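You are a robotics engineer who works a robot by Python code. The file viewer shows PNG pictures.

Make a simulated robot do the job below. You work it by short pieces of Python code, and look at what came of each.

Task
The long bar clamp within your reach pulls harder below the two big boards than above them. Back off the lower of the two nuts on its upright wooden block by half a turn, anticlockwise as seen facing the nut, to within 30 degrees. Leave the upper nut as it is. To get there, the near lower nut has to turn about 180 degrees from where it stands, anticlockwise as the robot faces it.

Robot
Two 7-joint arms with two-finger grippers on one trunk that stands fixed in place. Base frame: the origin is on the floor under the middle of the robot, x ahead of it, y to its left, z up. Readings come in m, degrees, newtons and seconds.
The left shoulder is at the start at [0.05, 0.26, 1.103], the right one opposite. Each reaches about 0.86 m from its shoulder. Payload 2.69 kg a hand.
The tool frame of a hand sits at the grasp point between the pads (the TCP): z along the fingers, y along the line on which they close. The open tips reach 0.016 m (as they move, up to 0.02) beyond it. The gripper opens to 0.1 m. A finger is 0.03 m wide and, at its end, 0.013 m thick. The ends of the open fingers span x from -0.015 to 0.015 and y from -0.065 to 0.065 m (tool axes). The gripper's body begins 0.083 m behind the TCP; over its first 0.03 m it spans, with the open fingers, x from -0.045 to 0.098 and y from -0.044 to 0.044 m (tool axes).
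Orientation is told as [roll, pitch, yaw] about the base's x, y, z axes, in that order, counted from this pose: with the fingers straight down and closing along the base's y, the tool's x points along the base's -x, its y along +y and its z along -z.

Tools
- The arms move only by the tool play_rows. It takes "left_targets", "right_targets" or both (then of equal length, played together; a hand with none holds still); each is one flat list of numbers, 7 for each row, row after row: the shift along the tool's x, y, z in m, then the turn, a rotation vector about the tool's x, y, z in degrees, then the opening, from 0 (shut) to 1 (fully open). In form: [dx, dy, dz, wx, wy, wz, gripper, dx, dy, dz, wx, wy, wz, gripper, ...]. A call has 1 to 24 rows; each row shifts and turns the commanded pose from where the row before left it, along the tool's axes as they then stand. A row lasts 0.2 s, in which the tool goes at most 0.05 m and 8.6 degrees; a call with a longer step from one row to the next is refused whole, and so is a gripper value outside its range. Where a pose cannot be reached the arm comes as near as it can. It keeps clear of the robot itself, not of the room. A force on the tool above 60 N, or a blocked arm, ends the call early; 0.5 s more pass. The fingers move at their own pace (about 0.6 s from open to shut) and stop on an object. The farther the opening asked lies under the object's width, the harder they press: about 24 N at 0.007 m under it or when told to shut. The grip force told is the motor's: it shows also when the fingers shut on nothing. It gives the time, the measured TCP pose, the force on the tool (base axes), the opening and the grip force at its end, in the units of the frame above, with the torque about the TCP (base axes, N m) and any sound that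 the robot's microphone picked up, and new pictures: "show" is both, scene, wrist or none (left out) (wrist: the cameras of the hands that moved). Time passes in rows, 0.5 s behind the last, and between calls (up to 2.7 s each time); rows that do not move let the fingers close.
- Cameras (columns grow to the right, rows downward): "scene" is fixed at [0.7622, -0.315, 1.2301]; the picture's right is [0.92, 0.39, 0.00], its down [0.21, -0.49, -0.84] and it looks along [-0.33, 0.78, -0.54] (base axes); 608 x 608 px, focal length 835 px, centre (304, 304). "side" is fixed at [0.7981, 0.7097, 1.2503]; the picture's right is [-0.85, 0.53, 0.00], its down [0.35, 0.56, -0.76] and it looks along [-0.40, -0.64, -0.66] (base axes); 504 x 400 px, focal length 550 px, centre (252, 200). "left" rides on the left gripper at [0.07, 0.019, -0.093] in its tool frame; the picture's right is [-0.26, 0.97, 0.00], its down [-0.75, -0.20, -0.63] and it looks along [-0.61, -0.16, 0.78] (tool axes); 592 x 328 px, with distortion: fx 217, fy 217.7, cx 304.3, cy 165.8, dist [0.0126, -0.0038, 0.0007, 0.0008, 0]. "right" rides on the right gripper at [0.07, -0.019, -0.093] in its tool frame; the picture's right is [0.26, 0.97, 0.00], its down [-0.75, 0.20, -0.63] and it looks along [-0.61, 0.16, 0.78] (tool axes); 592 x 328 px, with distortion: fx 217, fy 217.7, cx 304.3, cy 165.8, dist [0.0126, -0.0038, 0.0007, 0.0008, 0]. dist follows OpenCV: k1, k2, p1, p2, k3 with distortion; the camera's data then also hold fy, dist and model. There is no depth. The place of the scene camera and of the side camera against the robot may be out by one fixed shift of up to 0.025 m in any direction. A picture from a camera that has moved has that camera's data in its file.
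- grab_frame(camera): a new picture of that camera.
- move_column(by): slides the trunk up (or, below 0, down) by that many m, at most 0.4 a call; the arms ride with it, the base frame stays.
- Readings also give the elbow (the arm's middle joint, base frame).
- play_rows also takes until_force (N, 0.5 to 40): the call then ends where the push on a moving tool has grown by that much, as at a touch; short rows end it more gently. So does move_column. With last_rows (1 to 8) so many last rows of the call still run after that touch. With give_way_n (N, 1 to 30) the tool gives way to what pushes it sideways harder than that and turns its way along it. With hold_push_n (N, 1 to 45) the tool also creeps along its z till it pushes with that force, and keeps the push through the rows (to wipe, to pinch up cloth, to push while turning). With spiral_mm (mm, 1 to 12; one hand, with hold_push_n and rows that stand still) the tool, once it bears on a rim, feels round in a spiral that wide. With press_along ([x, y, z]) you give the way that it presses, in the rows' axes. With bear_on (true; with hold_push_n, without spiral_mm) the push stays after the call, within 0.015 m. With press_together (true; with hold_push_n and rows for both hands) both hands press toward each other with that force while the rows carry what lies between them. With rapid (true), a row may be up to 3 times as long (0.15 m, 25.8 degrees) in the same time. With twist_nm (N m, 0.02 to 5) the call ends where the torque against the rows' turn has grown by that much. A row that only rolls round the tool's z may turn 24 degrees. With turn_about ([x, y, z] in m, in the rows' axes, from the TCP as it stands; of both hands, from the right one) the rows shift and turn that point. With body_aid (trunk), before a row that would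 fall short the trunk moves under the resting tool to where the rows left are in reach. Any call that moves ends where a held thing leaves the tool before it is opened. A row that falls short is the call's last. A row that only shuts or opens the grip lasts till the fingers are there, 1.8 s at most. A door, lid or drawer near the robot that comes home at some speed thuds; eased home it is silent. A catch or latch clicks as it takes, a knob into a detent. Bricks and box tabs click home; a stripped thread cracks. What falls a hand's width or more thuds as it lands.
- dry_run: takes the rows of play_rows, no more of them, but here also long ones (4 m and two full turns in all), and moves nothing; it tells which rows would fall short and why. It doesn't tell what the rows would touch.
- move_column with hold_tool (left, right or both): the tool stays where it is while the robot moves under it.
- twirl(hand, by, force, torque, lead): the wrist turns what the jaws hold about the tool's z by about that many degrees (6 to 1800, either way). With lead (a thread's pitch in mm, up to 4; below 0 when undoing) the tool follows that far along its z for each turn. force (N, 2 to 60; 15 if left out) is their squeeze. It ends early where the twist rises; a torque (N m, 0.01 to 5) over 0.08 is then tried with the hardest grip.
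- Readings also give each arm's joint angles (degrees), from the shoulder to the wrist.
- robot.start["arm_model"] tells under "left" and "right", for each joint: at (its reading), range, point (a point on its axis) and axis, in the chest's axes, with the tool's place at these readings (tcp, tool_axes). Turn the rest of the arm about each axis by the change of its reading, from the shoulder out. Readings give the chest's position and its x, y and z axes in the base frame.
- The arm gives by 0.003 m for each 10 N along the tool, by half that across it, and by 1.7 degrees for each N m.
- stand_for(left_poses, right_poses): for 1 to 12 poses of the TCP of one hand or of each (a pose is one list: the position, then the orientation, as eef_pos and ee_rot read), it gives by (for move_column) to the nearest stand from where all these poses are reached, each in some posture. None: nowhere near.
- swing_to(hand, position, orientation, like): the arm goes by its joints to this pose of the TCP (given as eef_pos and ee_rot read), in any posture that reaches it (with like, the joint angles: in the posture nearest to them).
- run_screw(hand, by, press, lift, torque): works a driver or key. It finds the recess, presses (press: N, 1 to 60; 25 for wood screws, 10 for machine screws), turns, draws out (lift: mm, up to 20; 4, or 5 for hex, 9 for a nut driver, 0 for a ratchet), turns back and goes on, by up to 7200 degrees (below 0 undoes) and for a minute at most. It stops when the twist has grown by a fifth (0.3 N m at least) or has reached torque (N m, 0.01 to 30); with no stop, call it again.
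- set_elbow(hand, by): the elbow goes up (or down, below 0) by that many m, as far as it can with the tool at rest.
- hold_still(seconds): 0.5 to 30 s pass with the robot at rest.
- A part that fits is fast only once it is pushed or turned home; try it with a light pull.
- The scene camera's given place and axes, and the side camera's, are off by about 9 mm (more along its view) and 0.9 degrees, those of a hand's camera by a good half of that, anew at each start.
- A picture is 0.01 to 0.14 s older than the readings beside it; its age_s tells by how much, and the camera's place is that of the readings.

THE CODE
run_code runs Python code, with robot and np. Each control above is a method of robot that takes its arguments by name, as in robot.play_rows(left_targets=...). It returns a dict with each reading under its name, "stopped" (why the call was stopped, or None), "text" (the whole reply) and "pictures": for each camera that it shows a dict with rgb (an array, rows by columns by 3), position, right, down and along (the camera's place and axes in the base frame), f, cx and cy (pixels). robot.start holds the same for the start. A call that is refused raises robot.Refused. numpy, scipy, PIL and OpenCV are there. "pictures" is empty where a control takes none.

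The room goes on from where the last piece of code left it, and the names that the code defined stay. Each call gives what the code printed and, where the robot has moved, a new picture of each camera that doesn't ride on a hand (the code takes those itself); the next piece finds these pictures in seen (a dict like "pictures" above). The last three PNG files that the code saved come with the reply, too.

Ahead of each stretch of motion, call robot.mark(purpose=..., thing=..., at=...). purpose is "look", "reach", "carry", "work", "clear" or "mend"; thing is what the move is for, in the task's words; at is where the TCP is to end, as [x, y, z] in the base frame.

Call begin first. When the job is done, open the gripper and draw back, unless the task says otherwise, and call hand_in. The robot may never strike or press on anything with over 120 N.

Request:
begin()

```text
The code runs in /workdir/runs/start0.
time: 0.0
left_eef_pos: [0.4198, 0.421, 0.9439]
left_ee_rot: [0.0, -0.1, 0.1]
left_contact_force: [-0.1, 0.0, -0.9]
left_ft_torque: [-0.02, -0.03, 0.0]
left_opening: 0.1002
left_grasp_force: 0.1
left_joint angles: [-31.0, 113.7, 26.6, 109.8, 107.1, -77.3, 29.5]
left_elbow: [0.1361, 0.5592, 1.2127]
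right_eef_pos: [0.4447, 0.0052, 0.8725]
right_ee_rot: [0.0, 0.0, 0.0]
right_contact_force: [0.1, -1.1, 0.7]
right_ft_torque: [0.0, 0.02, 0.02]
right_opening: 0.1001
right_grasp_force: 0.1
right_joint angles: [75.7, 10.7, -77.5, 93.1, 76.3, -100.3, 79.6]
right_elbow: [0.3684, -0.3038, 1.025]
trunk travel left (down, up): [-0.161, 0.162]
chest position: [-0.0004, 0.0006, 1.1027]
chest axes: [[1.0, 0.0, 0.0], [0.0, 1.0, 0.0], [0.0, 0.0, 1.0]]
at 0 s; pictures: scene, side
```

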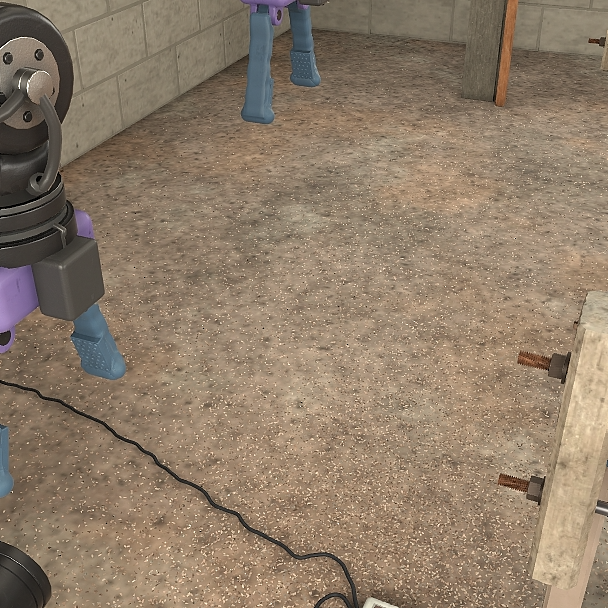

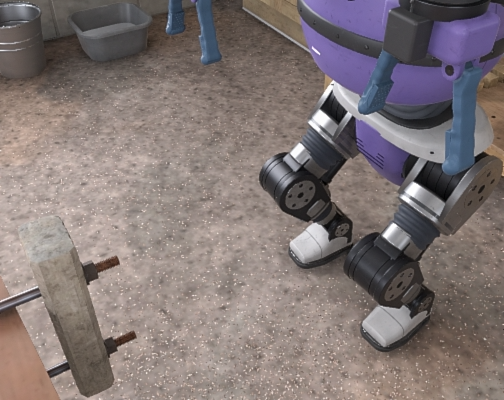

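```python
from PIL import Image
import cv2
print(robot.start.keys())
print(robot.start['arm_model'])
P={c:robot.grab_frame(camera=c) for c in ['scene','side','left','right']}
pics={c:P[c]['pictures'][c] for c in P}
for c in pics: print(c,{k:v for k,v in pics[c].items() if k!='rgb'})
def crop(p,box,s,name):
    im=Image.fromarray(p['rgb']).crop(box); im=im.resize((im.width*s,im.height*s),Image.BICUBIC); im.save(name); return im
crop(pics['scene'],(478,320,608,520),5,'a.png')
crop(pics['side'],(50,230,160,380),7,'b.png')
Image.fromarray(np.vstack([pics['left']['rgb'],pics['right']['rgb']])).resize((1184,1312),Image.BICUBIC).save('c.png')
```

```text
dict_keys(['stopped', 'text', 'time', 'left_eef_pos', 'left_ee_rot', 'left_contact_force', 'left_ft_torque', 'left_opening', 'left_grasp_force', 'left_joint angles', 'left_elbow', 'right_eef_pos', 'right_ee_rot', 'right_contact_force', 'right_ft_torque', 'right_opening', 'right_grasp_force', 'right_joint angles', 'right_elbow', 'trunk travel left (down, up)', 'chest position', 'chest axes', 'pictures', 'arm_model'])
{'left': {'at': [-31.03, 113.71, 26.55, 109.79, 107.08, -77.26, 29.49], 'range': [[-66.0, 170.0], [-23.0, 147.0], [-147.0, 147.0], [2.0, 144.0], [-164.0, 164.0], [-115.0, 115.0], [-172.0, 172.0]], 'point': [[0.05, 0.1914, 0.0], [0.05, 0.26, 0.0], [0.0705, 0.3506, 0.0341], [0.138, 0.5586, 0.1115], [0.2355, 0.5255, 0.0946], [0.4203, 0.4212, 0.0466], [0.4203, 0.4213, -0.0084]], 'axis': [[0.0, -1.0, 0.0], [0.8569, 0.0, -0.5155], [-0.2073, -0.9156, -0.3445], [-0.0392, 0.3597, -0.9322], [-0.8496, 0.4792, 0.2206], [-0.4913, -0.871, -0.0003], [-0.0002, -0.0003, 1.0]], 'slides': [False, False, False, False, False, False, False], 'tcp': [0.4204, 0.4213, -0.1584], 'tool_axes': [[-1.0, -0.001, -0.0002], [-0.001, 1.0, 0.0003],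 [0.0002, 0.0003, -1.0]]}, 'right': {'at': [75.72, 10.67, -77.47, 93.08, 76.3, -100.28, 79.6], 'range': [[-66.0, 170.0], [-23.0, 147.0], [-147.0, 147.0], [2.0, 144.0], [-164.0, 164.0], [-115.0, 115.0], [-172.0, 172.0]], 'point': [[0.05, -0.1914, 0.0], [0.05, -0.26, 0.0], [0.1443, -0.2783, -0.024], [0.3689, -0.3019, -0.0767], [0.4063, -0.2055, -0.0631], [0.4448, 0.0051, -0.0242], [0.4448, 0.0051, -0.0792]], 'axis': [[0.0, -1.0, 0.0], [-0.2467, 0.0, -0.9691], [0.9523, -0.1851, -0.2424], [0.2018, -0.2133, 0.9559], [0.1771, 0.9679, 0.1785], [0.9837, -0.18, 0.0], [0.0, 0.0001, -1.0]], 'slides': [False, False, False, False, False, False, False], 'tcp': [0.4448, 0.0051, -0.2292], 'tool_axes': [[-1.0, -0.0005, 0.0], [-0.0005, 1.0, 0.0001], [0.0, 0.0001, -1.0]]}}
scene {'position': array([ 0.7622, -0.315 ,  1.2301]), 'right': array([0.9213, 0.3888, 0.    ]), 'down': array([ 0.2086, -0.4944, -0.8438]), 'along': array([-0.3281,  0.7774, -0.5366]), 'f': 835.2, 'cx': 304.0, 'cy': 304.0, 'age_s': 0.03}
side {'position': array([0.7981, 0.7097, 1.2503]), 'right': array([-0.8476,  0.5307,  0.    ]), 'down': array([ 0.3478,  0.5555, -0.7553]), 'along': array([-0.4008, -0.6402, -0.6554]), 'f': 549.5, 'cx': 252.0, 'cy': 200.0, 'age_s': 0.031}
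left {'position': array([0.3509, 0.4401, 1.0368]), 'right': array([2.564e-01, 9.665e-01, 5.000e-04]), 'down': array([ 0.7512, -0.1996,  0.6292]), 'along': array([ 0.6083, -0.1609, -0.7772]), 'f': 217.0, 'cx': 304.3, 'cy': 165.8, 'fy': 217.7, 'dist': array([ 0.0126, -0.0038,  0.0007,  0.0008,  0.    ]), 'model': 'radial', 'age_s': 0.033}
right {'position': array([ 0.374 , -0.0122,  0.9649]), 'right': array([-2.571e-01,  9.664e-01,  6.000e-04]), 'down': array([0.7506, 0.1993, 0.63  ]), 'along': array([ 0.6087,  0.1624, -0.7765]), 'f': 217.0, 'cx': 304.3, 'cy': 165.8, 'fy': 217.7, 'dist': array([ 0.0126, -0.0038,  0.0007,  0.0008,  0.    ]), 'model': 'radial', 'age_s': 0.025}
at 3 s; pictures: a.png, b.png, c.png
```

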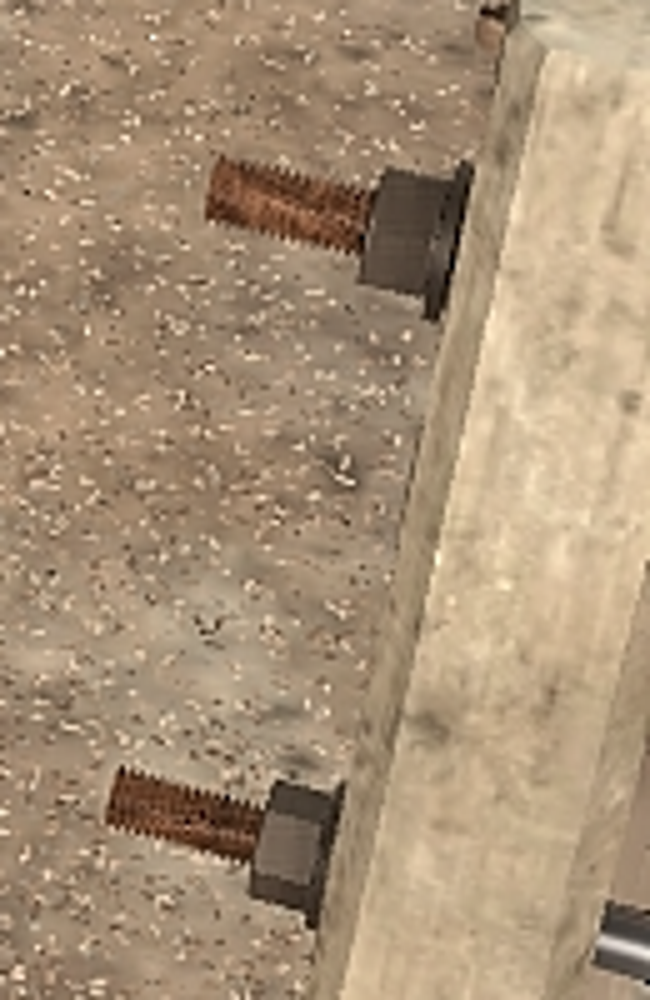

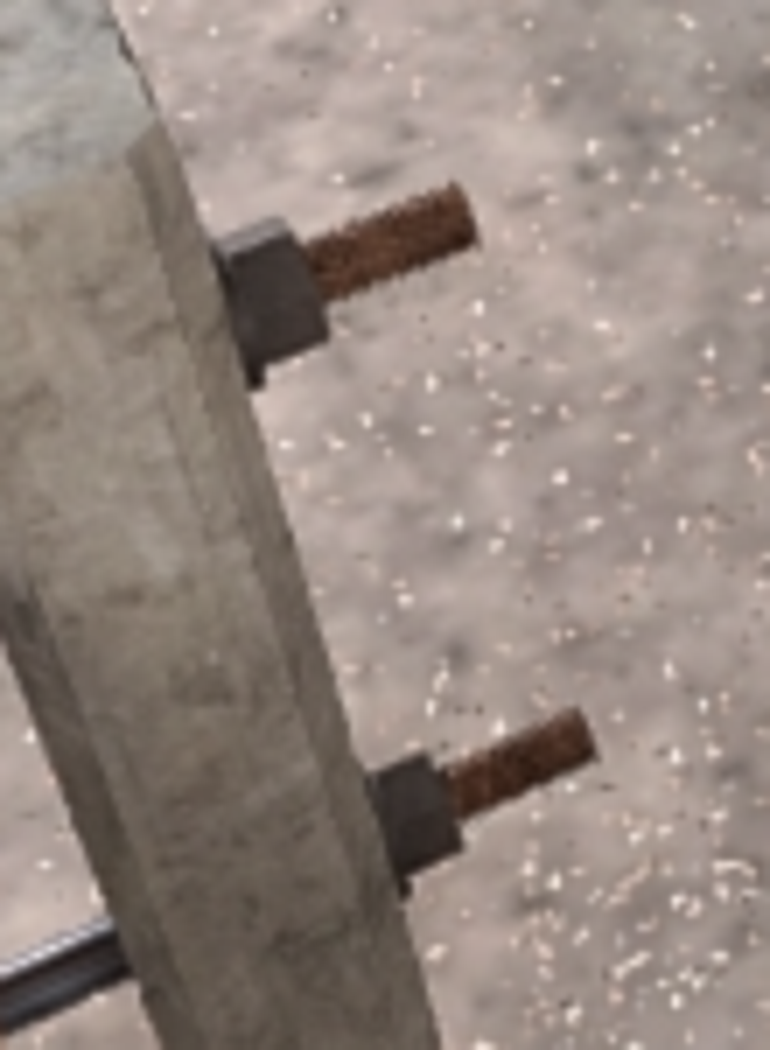

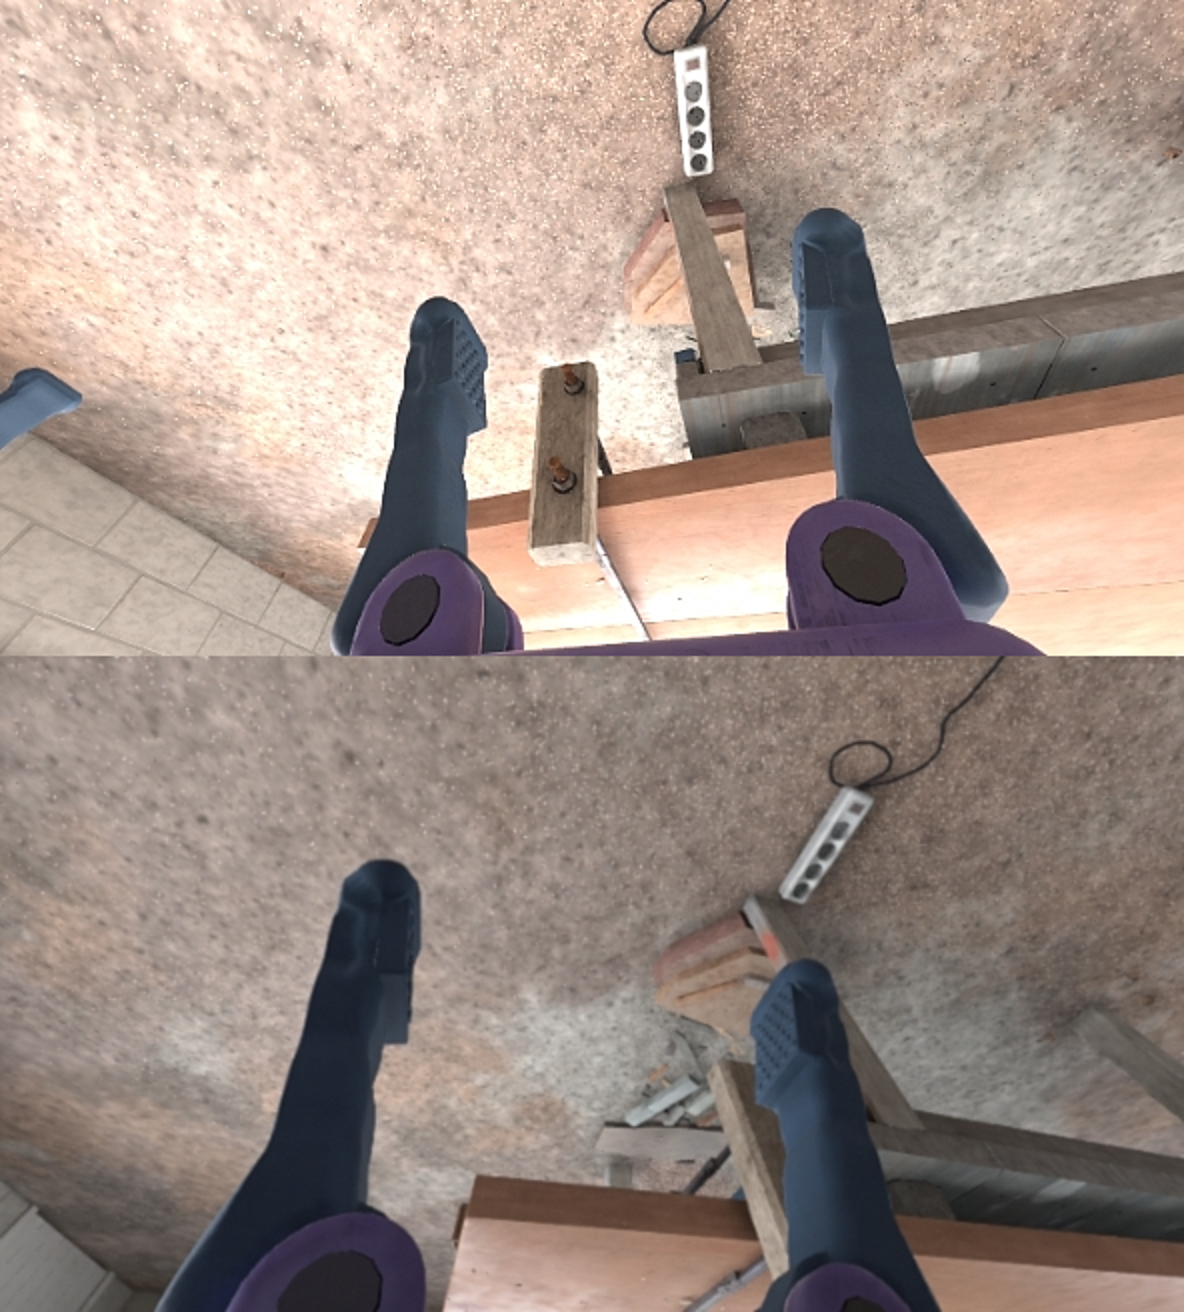

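```python
def ray(p,u,v):
    if 'dist' in p:
        K=np.array([[p['f'],0,p['cx']],[0,p['fy'],p['cy']],[0,0,1]])
        x,y=cv2.undistortPoints(np.array([[[u,v]]],float),K,np.array(p['dist']))[0,0]
    else: x,y=(u-p['cx'])/p['f'],(v-p['cy'])/p['f']
    d=p['along']+x*p['right']+y*p['down']; return np.array(p['position']),d/np.linalg.norm(d)
def proj(p,X):
    X=np.atleast_2d(X)-p['position']; c=np.c_[X@p['right'],X@p['down'],X@p['along']]
    if 'dist' in p:
        K=np.array([[p['f'],0,p['cx']],[0,p['fy'],p['cy']],[0,0,1]])
        return cv2.projectPoints(c,np.zeros(3),np.zeros(3),K,np.array(p['dist']))[0][:,0]
    return np.c_[c[:,0]/c[:,2]*p['f']+p['cx'],c[:,1]/c[:,2]*p['f']+p['cy']]
def tri(rs):
    A=sum(np.eye(3)-np.outer(d,d) for o,d in rs); b=sum((np.eye(3)-np.outer(d,d))@o for o,d in rs)
    X=np.linalg.solve(A,b); return X,[round(float(np.linalg.norm(np.cross(X-o,d))),4) for o,d in rs]
pts={'ut':((520.6,358),(116.9,260.4),(276.5,231.5)),'lt':((500.6,479.4),(134,334.6),(283.5,185)),'un':((552.4,365.2),(94.6,269.3),(281,239)),'ln':((530.4,487.6),(113.9,343.9),(286.5,191))}
for k,(a,b,c) in pts.items():
    rs=[ray(pics['scene'],*a),ray(pics['side'],*b),ray(pics['left'],*c)]
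    print(k,tri(rs[:2]),tri(rs))
crop(pics['left'],(245,165,335,295),8,'a.png')
crop(pics['right'],(290,150,470,328),5,'b.png')
```

```text
ut (array([0.70729792, 0.28671512, 0.80999225]), [0.0011, 0.0011]) (array([0.70229668, 0.2896036 , 0.79826428]), [0.0095, 0.0107, 0.0157])
lt (array([0.70776561, 0.28407891, 0.67145181]), [0.0017, 0.0017]) (array([0.70362885, 0.28968598, 0.66117853]), [0.0061, 0.0108, 0.0125])
un (array([0.73308827, 0.28650056, 0.81025313]), [0.0019, 0.0019]) (array([0.72867472, 0.2896296 , 0.7985197 ]), [0.0097, 0.0106, 0.0157])
ln (array([0.73480407, 0.28385044, 0.67176423]), [0.0023, 0.0023]) (array([0.73010258, 0.28933133, 0.65961353]), [0.0082, 0.0118, 0.0145])
at 3 s; pictures: a.png, b.png
```

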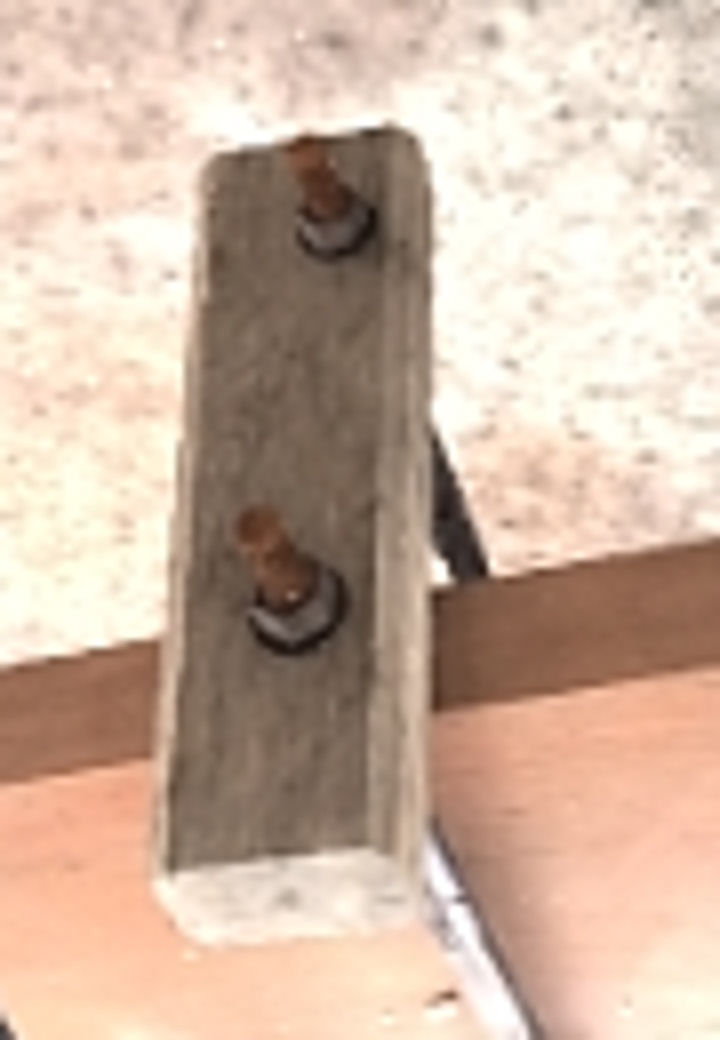

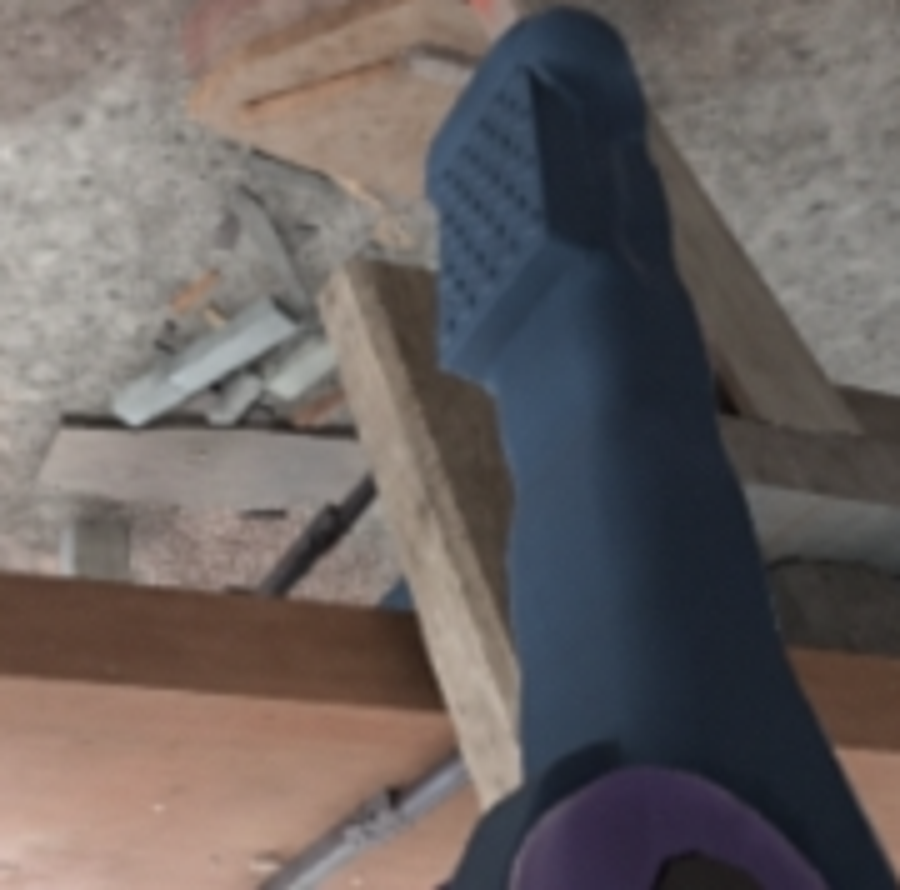

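```python
from PIL import ImageDraw
s=robot.start
tips=[]
for h in ['left','right']:
    for sg in (-1,1):
        tips.append(np.array(s[h+'_eef_pos'])+[0,sg*0.056,-0.016])
print(proj(pics['scene'],tips),proj(pics['side'],tips))
print(proj(pics['left'],tips[:2]),proj(pics['right'],tips[2:]))
def overlay(p,box,sc,X,name=None):
    im=Image.fromarray(p['rgb']).crop(box); im=im.resize((im.width*sc,im.height*sc),Image.BICUBIC)
    d=ImageDraw.Draw(im)
    for u,v in proj(p,X):
        x,y=(u-box[0])*sc,(v-box[1])*sc; d.ellipse((x-3,y-3,x+3,y+3),outline='red')
    if name: im.save(name)
    return im
overlay(pics['scene'],(0,0,350,520),3,tips,'a.png')
overlay(pics['side'],(150,0,504,200),4,tips,'b.png')
overlay(pics['left'],(180,80,460,260),4,tips[:2],'c.png')
```

```text
[[250.8918871  145.28618113]
 [296.94133406 108.85814219]
 [ -6.79088775 497.87230784]
 [ 99.43774172 392.1492575 ]] [[381.66793537 125.1030404 ]
 [463.63522474 181.39822492]
 [187.50894268  46.33711663]
 [221.91430485  74.76936634]]
[[218.1728299  163.0375282 ]
 [400.49652063 122.14818965]] [[204.49157188 124.50667072]
 [386.70052503 164.88716172]]
at 3 s; pictures: a.png, b.png, c.png
```

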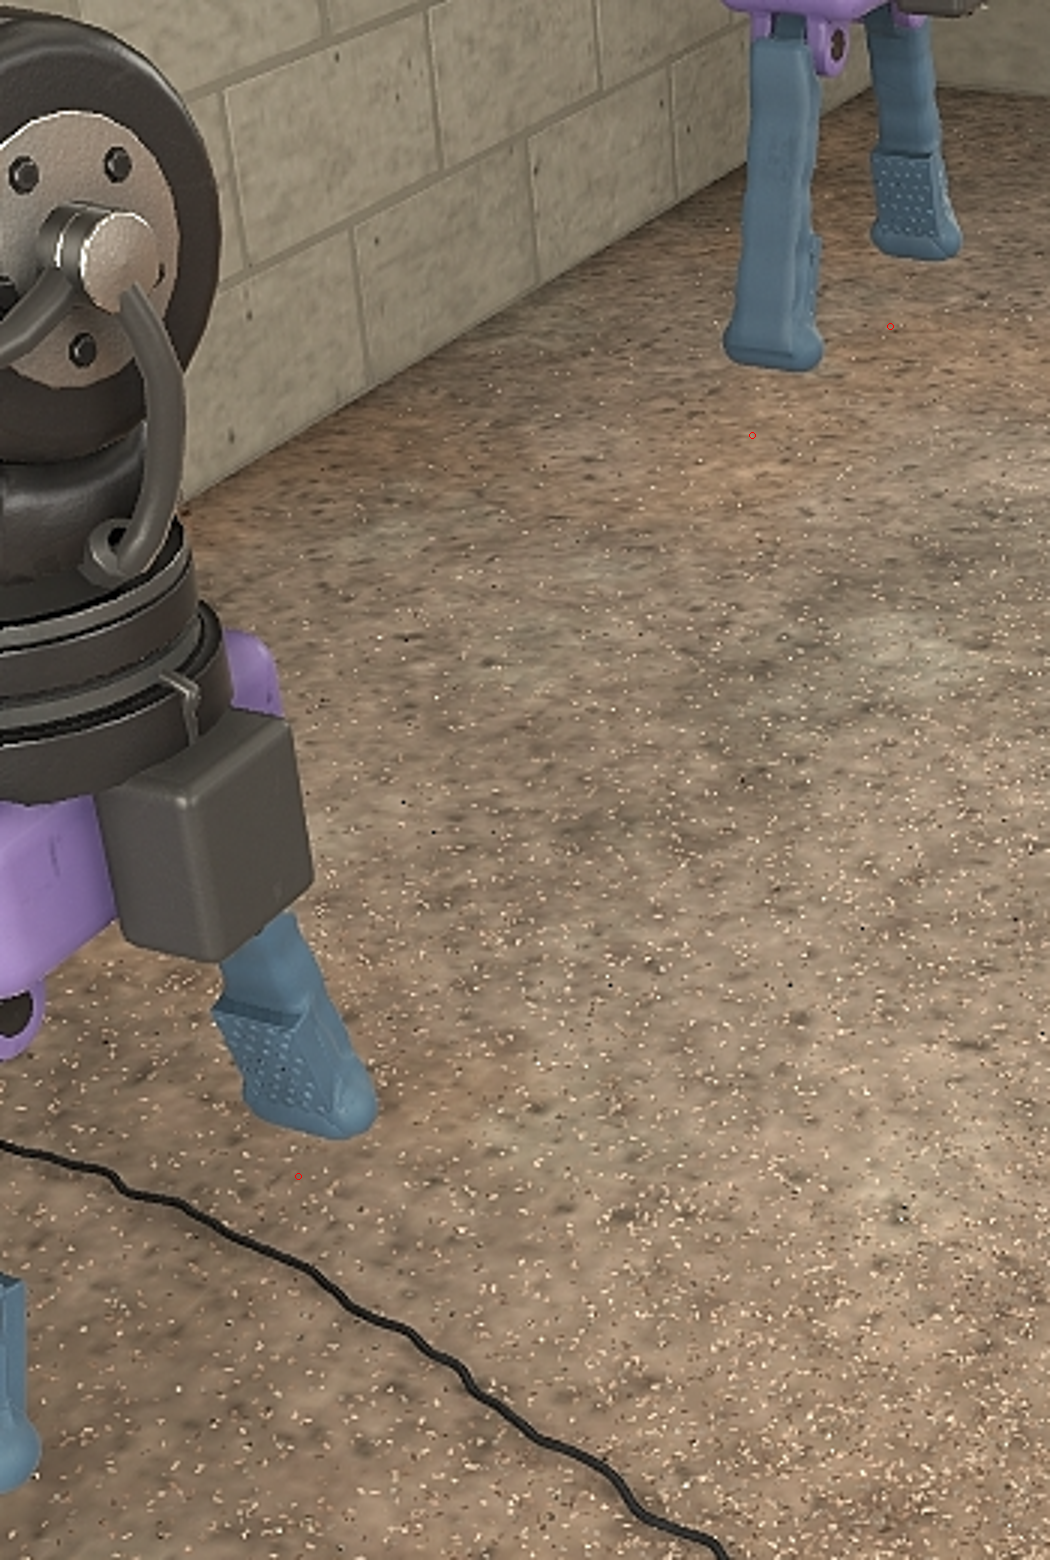

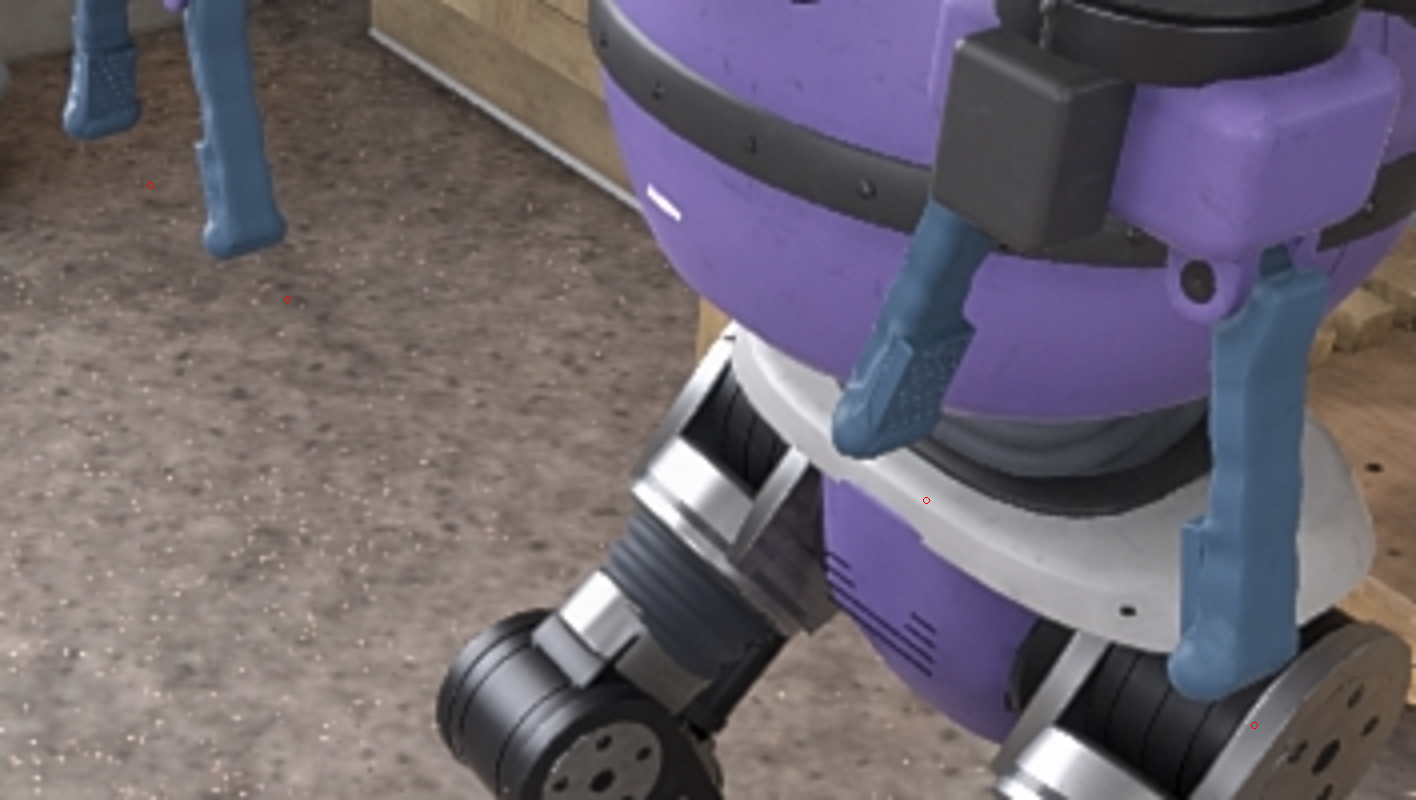

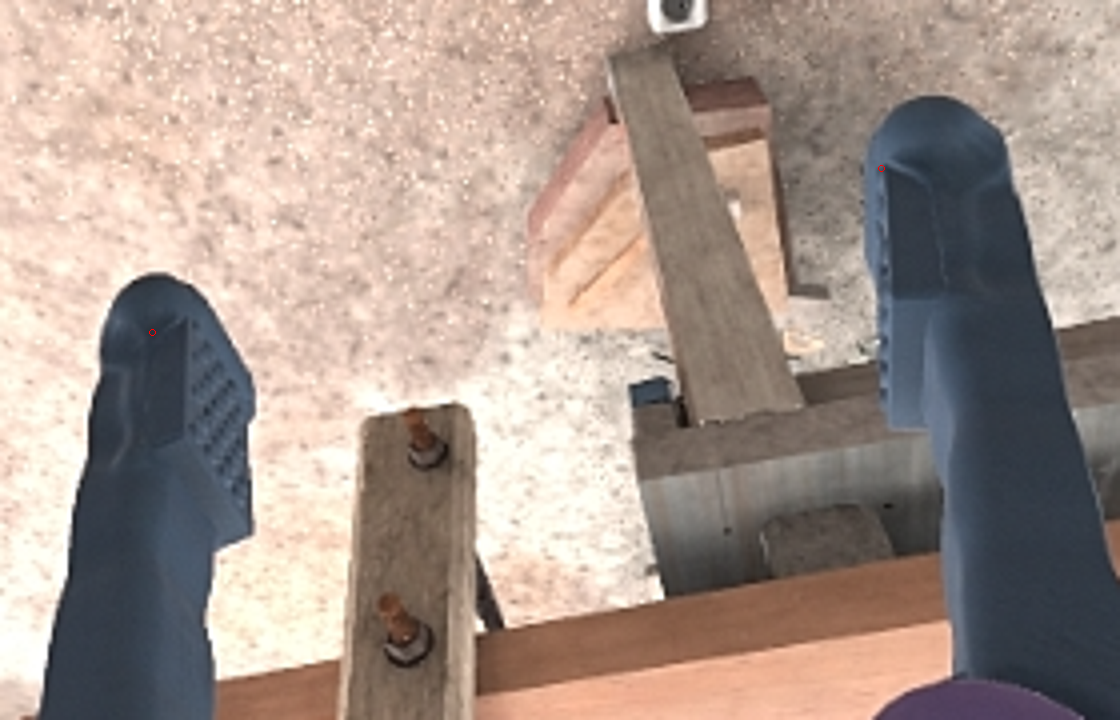

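```python
from scipy.optimize import least_squares
from scipy.spatial.transform import Rotation as Rot
obs_t={'scene':{0:(773/3,364/3),1:(915/3,255/3),3:(312/3,1123/3)},'side':{0:(885/4+150,445/4),1:(1236/4+150,680/4),2:(103/4+150,132/4),3:(246/4+150,249/4)}}
for i in (0,1,3): print(tri([ray(pics['scene'],*obs_t['scene'][i]),ray(pics['side'],*obs_t['side'][i])])[0]-tips[i])
def adj(p,dp,dr):
    q=dict(p); R=Rot.from_rotvec(dr).as_matrix(); q['position']=p['position']+dp
    for k in('right','down','along'): q[k]=R@p[k]
    return q
pts['ut']=(pts['ut'][0],pts['ut'][1],(245+258/8,165+525/8)); pts['lt']=(pts['lt'][0],pts['lt'][1],(245+306/8,165+152/8))
pts['un']=(pts['un'][0],pts['un'][1],(245+286/8,165+582/8)); pts['ln']=(pts['ln'][0],pts['ln'][1],(245+328/8,165+205/8))
def cams(x): return [adj(pics['scene'],x[0:3]+x[3:6],x[6:9]),adj(pics['side'],x[0:3]+x[9:12],x[12:15]),adj(pics['left'],x[15:18],x[18:21])]
def res(x):
    C=cams(x); r=[x[0:3]/0.012,x[3:6]/0.005,x[6:9]/0.009,x[9:12]/0.005,x[12:15]/0.009,x[15:18]/0.003,x[18:21]/0.005]
    for c,n in zip(C,['scene','side']):
        for i,uv in obs_t[n].items(): r.append((proj(c,tips[i])[0]-uv)/1.5)
    for j,k in enumerate(pts):
        for c,uv in zip(C,pts[k]): r.append((proj(c,x[21+3*j:24+3*j])[0]-uv)/0.7)
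    return np.concatenate(r)
x0=np.r_[np.zeros(21),[.7,.29,.8,.7,.29,.66,.73,.29,.8,.73,.29,.66]]
sol=least_squares(res,x0); np.set_printoptions(precision=4,suppress=True)
print(sol.cost,sol.x[:21],sol.x[21:].reshape(4,3)); print(np.sqrt(np.diag(np.linalg.inv(sol.jac.T@sol.jac)))[21:])
```

```text
[ 0.01248101 -0.00362668  0.02337632]
[0.01163587 0.00097957 0.02332744]
[ 0.01228983 -0.00565103  0.02228262]
16.551584849430764 [-0.0129  0.0058 -0.0201 -0.004   0.0068 -0.0082 -0.0041  0.0023 -0.0032
  0.0017 -0.0058  0.0047  0.0086 -0.0021 -0.0034 -0.0016 -0.0034  0.003
 -0.0049  0.0009 -0.0038] [[0.6934 0.287  0.7865]
 [0.6941 0.2865 0.6484]
 [0.7191 0.2865 0.7867]
 [0.721  0.2861 0.6484]]
[0.0019 0.0016 0.0017 0.0022 0.0016 0.0022 0.002  0.0016 0.0018 0.0023
 0.0017 0.0023]
at 3 s; pictures: none, as the robot has not moved
```

```python
Cc=cams(sol.x); solx=sol.x.copy()
R0=np.diag([-1.,1,-1])
def Rof(rpy): return Rot.from_euler('xyz',rpy,degrees=True).as_matrix()@R0
def rpy(R): return Rot.from_matrix(R@R0.T).as_euler('xyz',degrees=True)
Rf=Rof([0,-90,0])
def Rroll(a): return Rf@Rot.from_euler('z',a,degrees=True).as_matrix()
import warnings; warnings.filterwarnings('ignore')
for a0 in (17,77,137,197,-43):
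    ps=[[0.717,0.286,0.648]+list(rpy(Rroll(a))) for a in (a0,a0-90,a0-180)]
    print(a0,robot.stand_for(left_poses=ps)['text'])
am=robot.start['arm_model']['left']
def fk(q,chest):
    T=np.eye(4); el=None
    for i in range(7):
        R=Rot.from_rotvec(np.radians(q[i]-am['at'][i])*np.array(am['axis'][i])).as_matrix(); p=np.array(am['point'][i])
        if i==3: el=T[:3,:3]@p+T[:3,3]+chest
        M=np.eye(4); M[:3,:3]=R; M[:3,3]=p-R@p; T=T@M
    return T[:3,:3]@am['tcp']+T[:3,3]+chest, T[:3,:3]@np.array(am['tool_axes']).T, el
def rows_to(p0,Ra,p1,Rb,n,g0,g1,ease=True):
    rv=Rot.from_matrix(Ra.T@Rb).as_rotvec(); out=[]; pp,RR=np.array(p0),Ra
    w=np.ones(n)
    if ease and n>=6: w[[0,-1]]=0.35; w[[1,-2]]=0.7
    ss=np.cumsum(w)/w.sum()
    for t in ss:
        p=np.array(p0)+(np.array(p1)-p0)*t; R=Ra@Rot.from_rotvec(rv*t).as_matrix()
        out+=list(RR.T@(p-pp))+list(Rot.from_matrix(RR.T@R).as_rotvec(degrees=True))+[g0+(g1-g0)*t]; pp,RR=p,R
    return [float(v) for v in out]
p0=np.array(s['left_eef_pos']); Ra=Rof(s['left_ee_rot'])
for a0 in (17,77,137):
    rws=rows_to(p0,Ra,[0.66,0.286,0.648+0.14],Rroll(a0),14,1,0.45)+[0,0,0.057,0,0,0,.45]+[0,0,0,0,0,-22.5,0.2]*8
    print(a0,robot.dry_run(left_targets=rws))
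# averaged fixed-camera frames for the nut's starting orientation
def avg(c,n=8):
    fr=[robot.grab_frame(camera=c)['pictures'][c] for _ in range(n)]
    p=dict(fr[-1]); p['rgb']=np.mean([f['rgb'] for f in fr],0).round().astype(np.uint8); return p
sc0=avg('scene',4); sd0=avg('side',4)
crop(sc0,(490,462,560,512),14,'a.png'); crop(sd0,(95,320,145,365),18,'b.png')
```

```text
17 by: -0.1
77 by: -0.1
137 by: -0.1
197 by: -0.1
-43 by: -0.1
17 {'stopped': None, 'text': 'left hand would fall short: row 10, 11, 12, 13, 14, 15, 16, 17, 18, 19, 20, 21, 22, 23 (row 10: joint 1, 2 at its end (1 is at the shoulder); short by 0.006 m and 2.0 degrees; another posture of the arm reaches the last pose; with body_aid the robot looks for a place from which the rows are in reach)', 'left hand would fall short': 'row 10, 11, 12, 13, 14, 15, 16, 17, 18, 19, 20, 21, 22, 23 (row 10: joint 1, 2 at its end (1 is at the shoulder); short by 0.006 m and 2.0 degrees; another posture of the arm reaches the last pose; with body_aid the robot looks for a place from which the rows are in reach)', 'pictures': {}}
77 {'stopped': None, 'text': 'left hand would fall short: row 10, 11, 12, 13, 14, 15, 16, 17, 18, 19, 20, 21, 22, 23 (row 10: joint 1, 2 at its end (1 is at the shoulder); short by 0.023 m and 8.0 degrees; another posture of the arm reaches the last pose; with body_aid the robot looks for a place from which the rows are in reach)', 'left hand would fall short': 'row 10, 11, 12, 13, 14, 15, 16, 17, 18, 19, 20, 21, 22, 23 (row 10: joint 1, 2 at its end (1 is at the shoulder); short by 0.023 m and 8.0 degrees; another posture of the arm reaches the last pose; with body_aid the robot looks for a place from which the rows are in reach)', 'pictures': {}}
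137 {'stopped': None, 'text': 'left hand would fall short: row 8, 9, 10, 11, 12, 13, 14, 15, 16, 17, 18, 19, 20, 21, 22, 23 (row 8: joint 1, 2 at its end (1 is at the shoulder); short by 0.006 m and 2.0 degrees; another posture of the arm reaches the last pose; with body_aid the robot looks for a place from which the rows are in reach)', 'left hand would fall short': 'row 8, 9, 10, 11, 12, 13, 14, 15, 16, 17, 18, 19, 20, 21, 22, 23 (row 8: joint 1, 2 at its end (1 is at the shoulder); short by 0.006 m and 2.0 degrees; another posture of the arm reaches the last pose; with body_aid the robot looks for a place from which the rows are in reach)', 'pictures': {}}
at 11 s; pictures: scene, side, a.png, b.png
```

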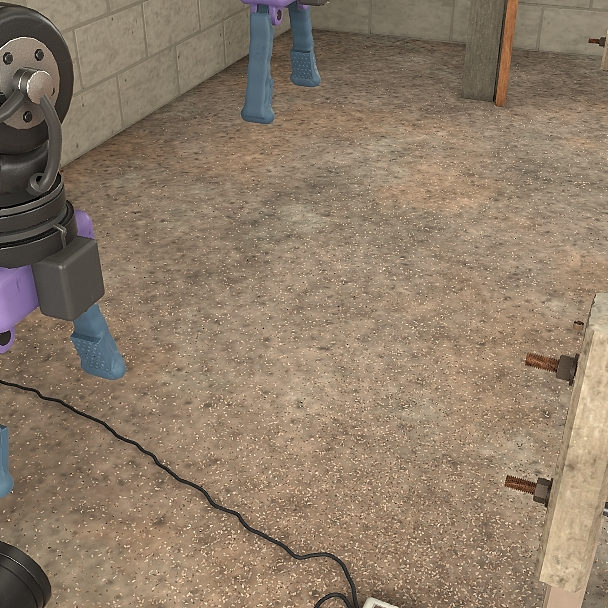

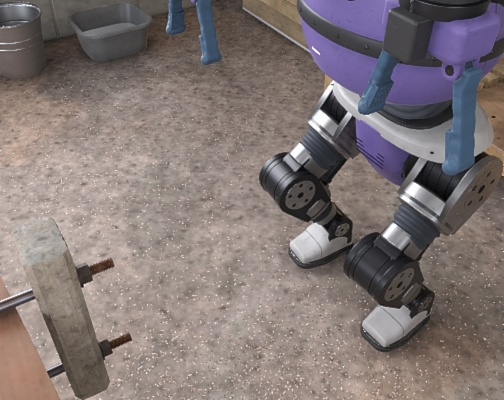

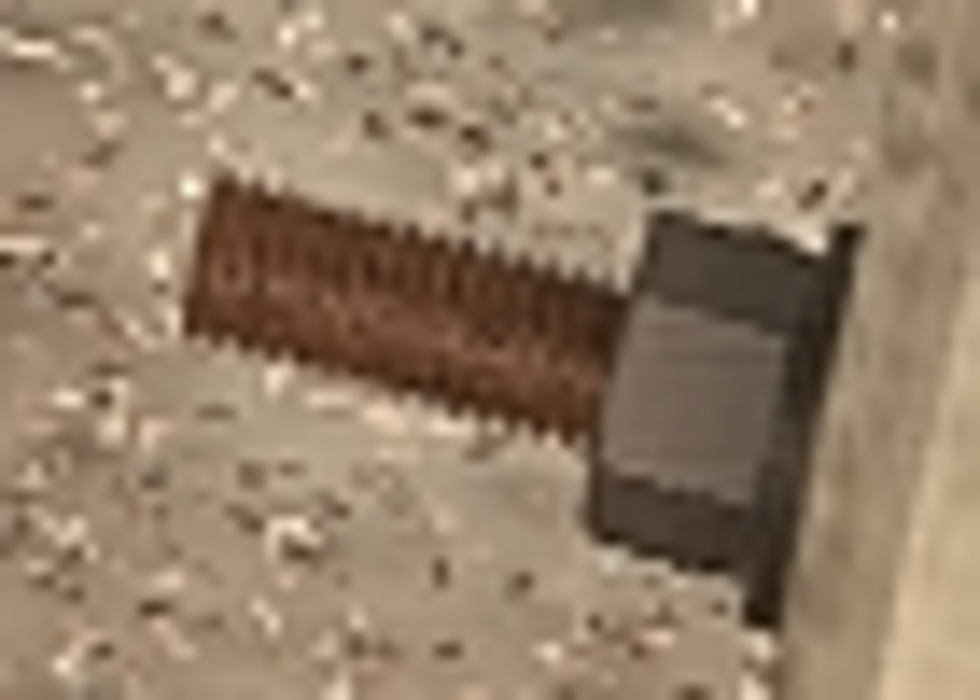

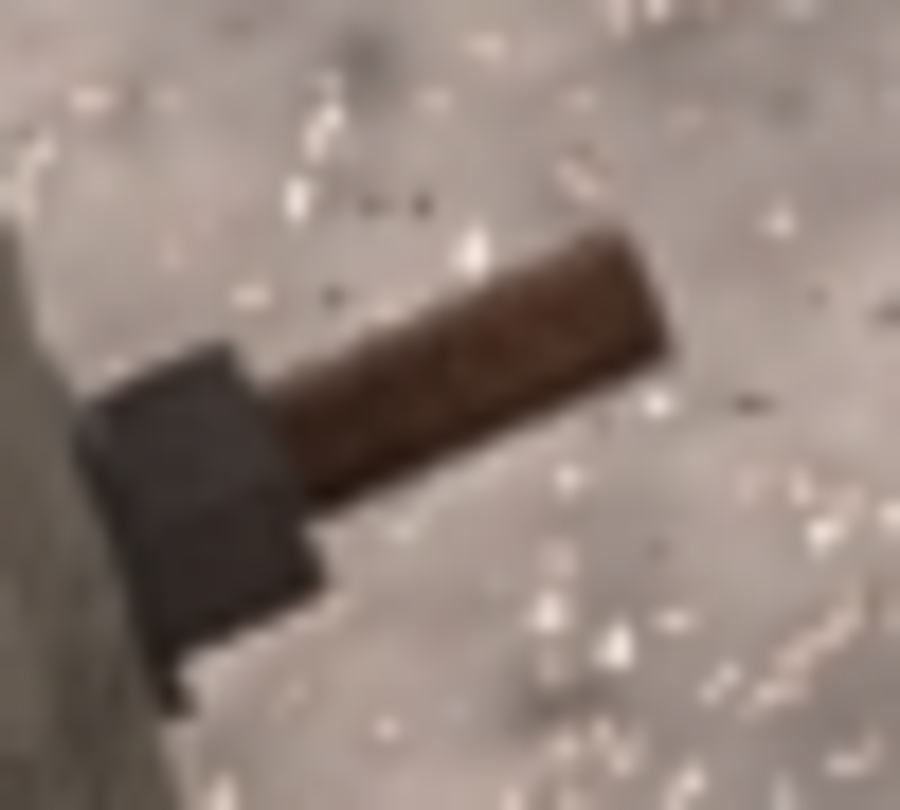

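```python
def shift(ref,img,box,m=20):
    x0,y0,x1,y1=box
    def ft(a):
        a=a.astype(np.float32); return cv2.GaussianBlur(a.mean(2),(0,0),1.0)
    T=ft(ref)[y0:y1,x0:x1]; I=ft(img)[y0-m:y1+m,x0-m:x1+m]
    r=cv2.matchTemplate(I,T,cv2.TM_CCOEFF_NORMED); _,mx,_,l=cv2.minMaxLoc(r); return l[0]-m,l[1]-m,round(mx,2)
ref=robot.start['pictures']['scene']['rgb']
print('first',shift(ref,pics['scene']['rgb'],(497,472,550,505)),P['scene'].get('time'))
print('seen',shift(ref,seen['scene']['rgb'],(497,472,550,505)))
ser=[]
for i in range(10):
    g=robot.grab_frame(camera='scene'); ser.append(g)
    im=g['pictures']['scene']['rgb']
    print(g['text'][:60],shift(ref,im,(497,472,550,505)),shift(ref,im,(515,348,572,385)),shift(ref,im,(280,530,360,580)))
pl=robot.grab_frame(camera='left')['pictures']['left']; pr=robot.grab_frame(camera='right')['pictures']['right']
Image.fromarray(np.vstack([pl['rgb'],pr['rgb']])).resize((1184,1312),Image.BICUBIC).save('c.png')
```

```text
first (1, 0, 0.97) None
seen (7, 2, 0.96)
taken (9, 2, 0.94) (10, 2, 0.95) (0, 0, 1.0)
taken (9, 2, 0.94) (10, 2, 0.95) (0, 0, 1.0)
taken (9, 2, 0.94) (10, 2, 0.95) (0, 0, 1.0)
taken (10, 3, 0.94) (11, 2, 0.94) (0, 0, 1.0)
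taken (10, 3, 0.94) (11, 2, 0.94) (0, 0, 1.0)
taken (10, 3, 0.94) (11, 2, 0.94) (0, 0, 1.0)
taken (11, 3, 0.94) (12, 2, 0.94) (0, 0, 1.0)
taken (11, 3, 0.95) (12, 3, 0.94) (0, 0, 1.0)
taken (11, 3, 0.95) (12, 3, 0.95) (0, 0, 1.0)
taken (11, 3, 0.94) (13, 3, 0.94) (0, 0, 1.0)
at 17 s; pictures: c.png
```

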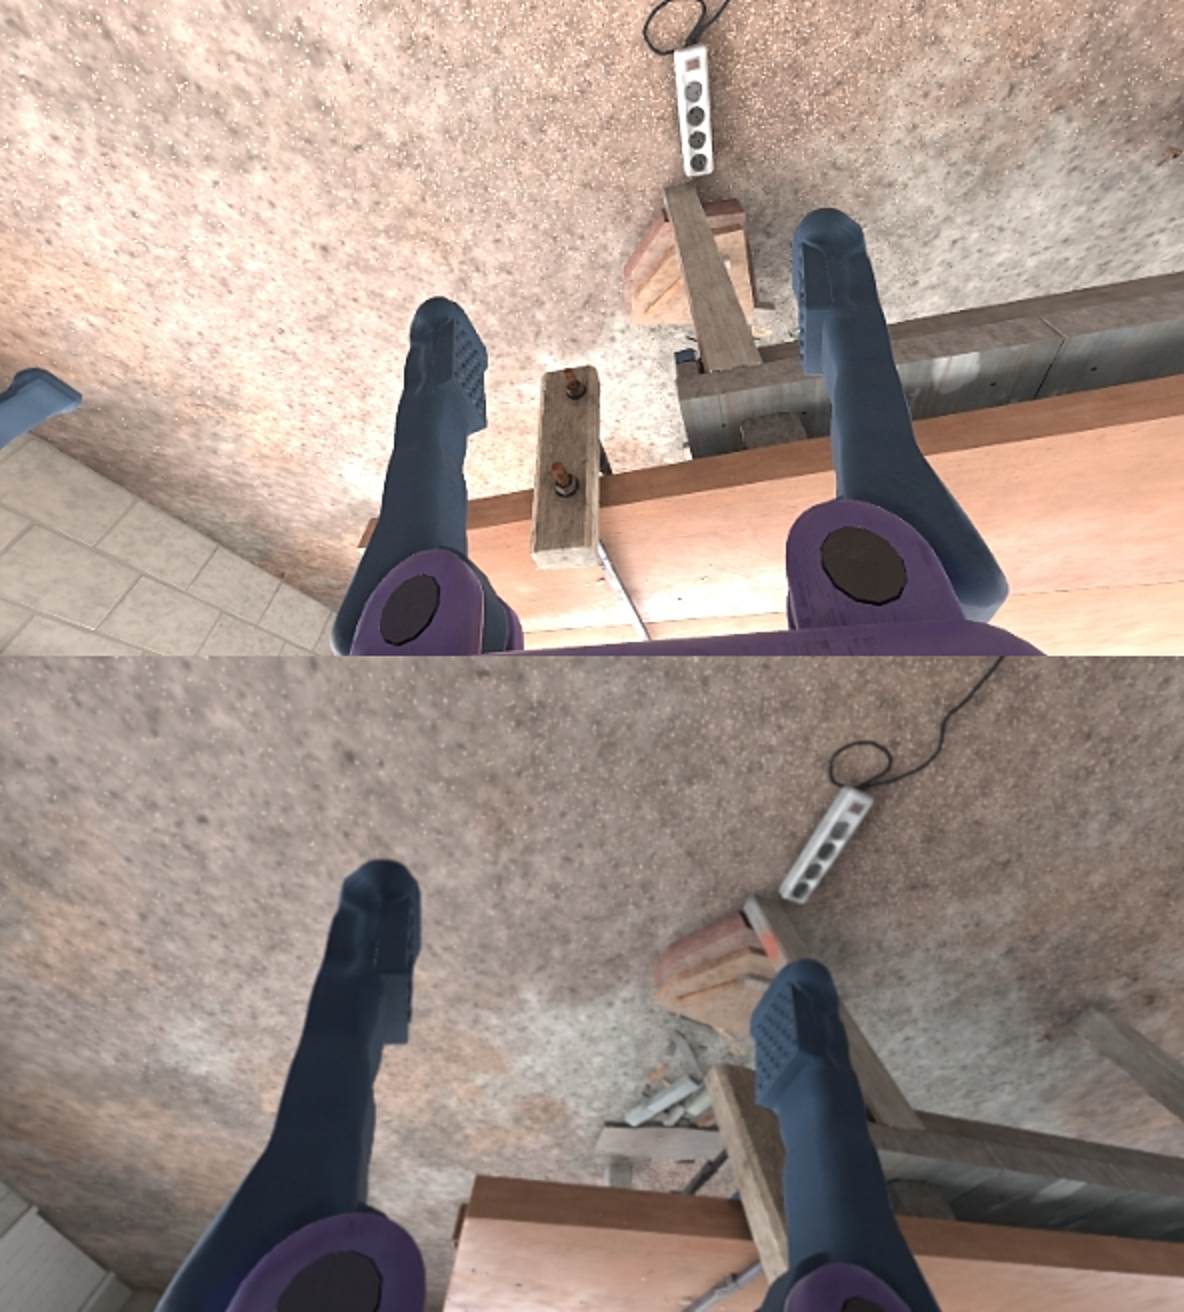

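```python
a=Image.fromarray(robot.start['pictures']['side']['rgb']).crop((0,200,150,400)).resize((750,1000),Image.BICUBIC)
b=Image.fromarray(seen['side']['rgb']).crop((0,200,150,400)).resize((750,1000),Image.BICUBIC)
Image.fromarray(np.hstack([a,b])).save('a.png')
a=Image.fromarray(ref).crop((488,270,608,608)).resize((480,1352),Image.BICUBIC)
b=Image.fromarray(ser[-1]['pictures']['scene']['rgb']).crop((488,270,608,608)).resize((480,1352),Image.BICUBIC)
Image.fromarray(np.hstack([a,b])).save('b.png')
rng=np.array(am['range'])
def ik(p,R,chest,q0,w=1e-3):
    def r(q):
        P_,R_,e=fk(q,chest); return np.r_[(P_-p)*1000,Rot.from_matrix(R.T@R_).as_rotvec(degrees=True)*3,(q-q0)*w]
    so=least_squares(r,np.clip(q0,rng[:,0]+1,rng[:,1]-1),bounds=(rng[:,0],rng[:,1])); return so.x,np.linalg.norm(so.fun[:6])
ch=np.array([0,0,1.1027-0.155])
for X in (0.67,0.75,0.78):
  for q0 in ([10,60,0,70,90,-20,0],[20,30,-30,70,90,-20,0],[0,80,20,70,107,-40,29],[20,20,0,70,0,0,0]):
    q,e=ik(np.array([X,.286,.648]),Rroll(17),ch,np.array(q0,float)); print(X,q.round(0),round(e,2),fk(q,ch)[2])
```

```text
0.67 [ 13.   1.   3.  83.  28.  -7. -44.] 0.0 [0.1454 0.2672 0.6312]
0.67 [ 13.   1.   3.  83.  27.  -7. -44.] 0.0 [0.1454 0.2674 0.6312]
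0.67 [ 24.  32. -39.  83. 120.  28. -96.] 0.0 [0.1789 0.4241 0.6912]
0.67 [13.  6. -2. 83. -7. -6. -4.] 0.0 [0.1448 0.2919 0.6325]
0.75 [ 29.   4.  -2.  61.  39.   0. -51.] 0.0 [0.225  0.2847 0.6683]
0.75 [ 29.   4.  -2.  61.  39.   0. -51.] 0.0 [0.225  0.2847 0.6683]
0.75 [ 32.  18. -28.  61. 102.  14. -90.] 0.0 [0.2342 0.353  0.6893]
0.75 [29.  4. -2. 61. -6.  0. -6.] 0.0 [0.225  0.2843 0.6682]
0.78 [ 36.   8. -11.  50.  50.   6. -54.] 0.0 [0.2581 0.3015 0.6941]
0.78 [ 36.   8. -12.  50.  54.   6. -57.] 0.0 [0.2583 0.3038 0.6947]
0.78 [ 36.   7. -10.  50.  43.   5. -48.] 0.0 [0.2578 0.2978 0.6933]
0.78 [35.  4. -2. 50. -6.  4. -7.] 0.0 [0.2573 0.2806 0.6909]
at 17 s; pictures: a.png, b.png
```

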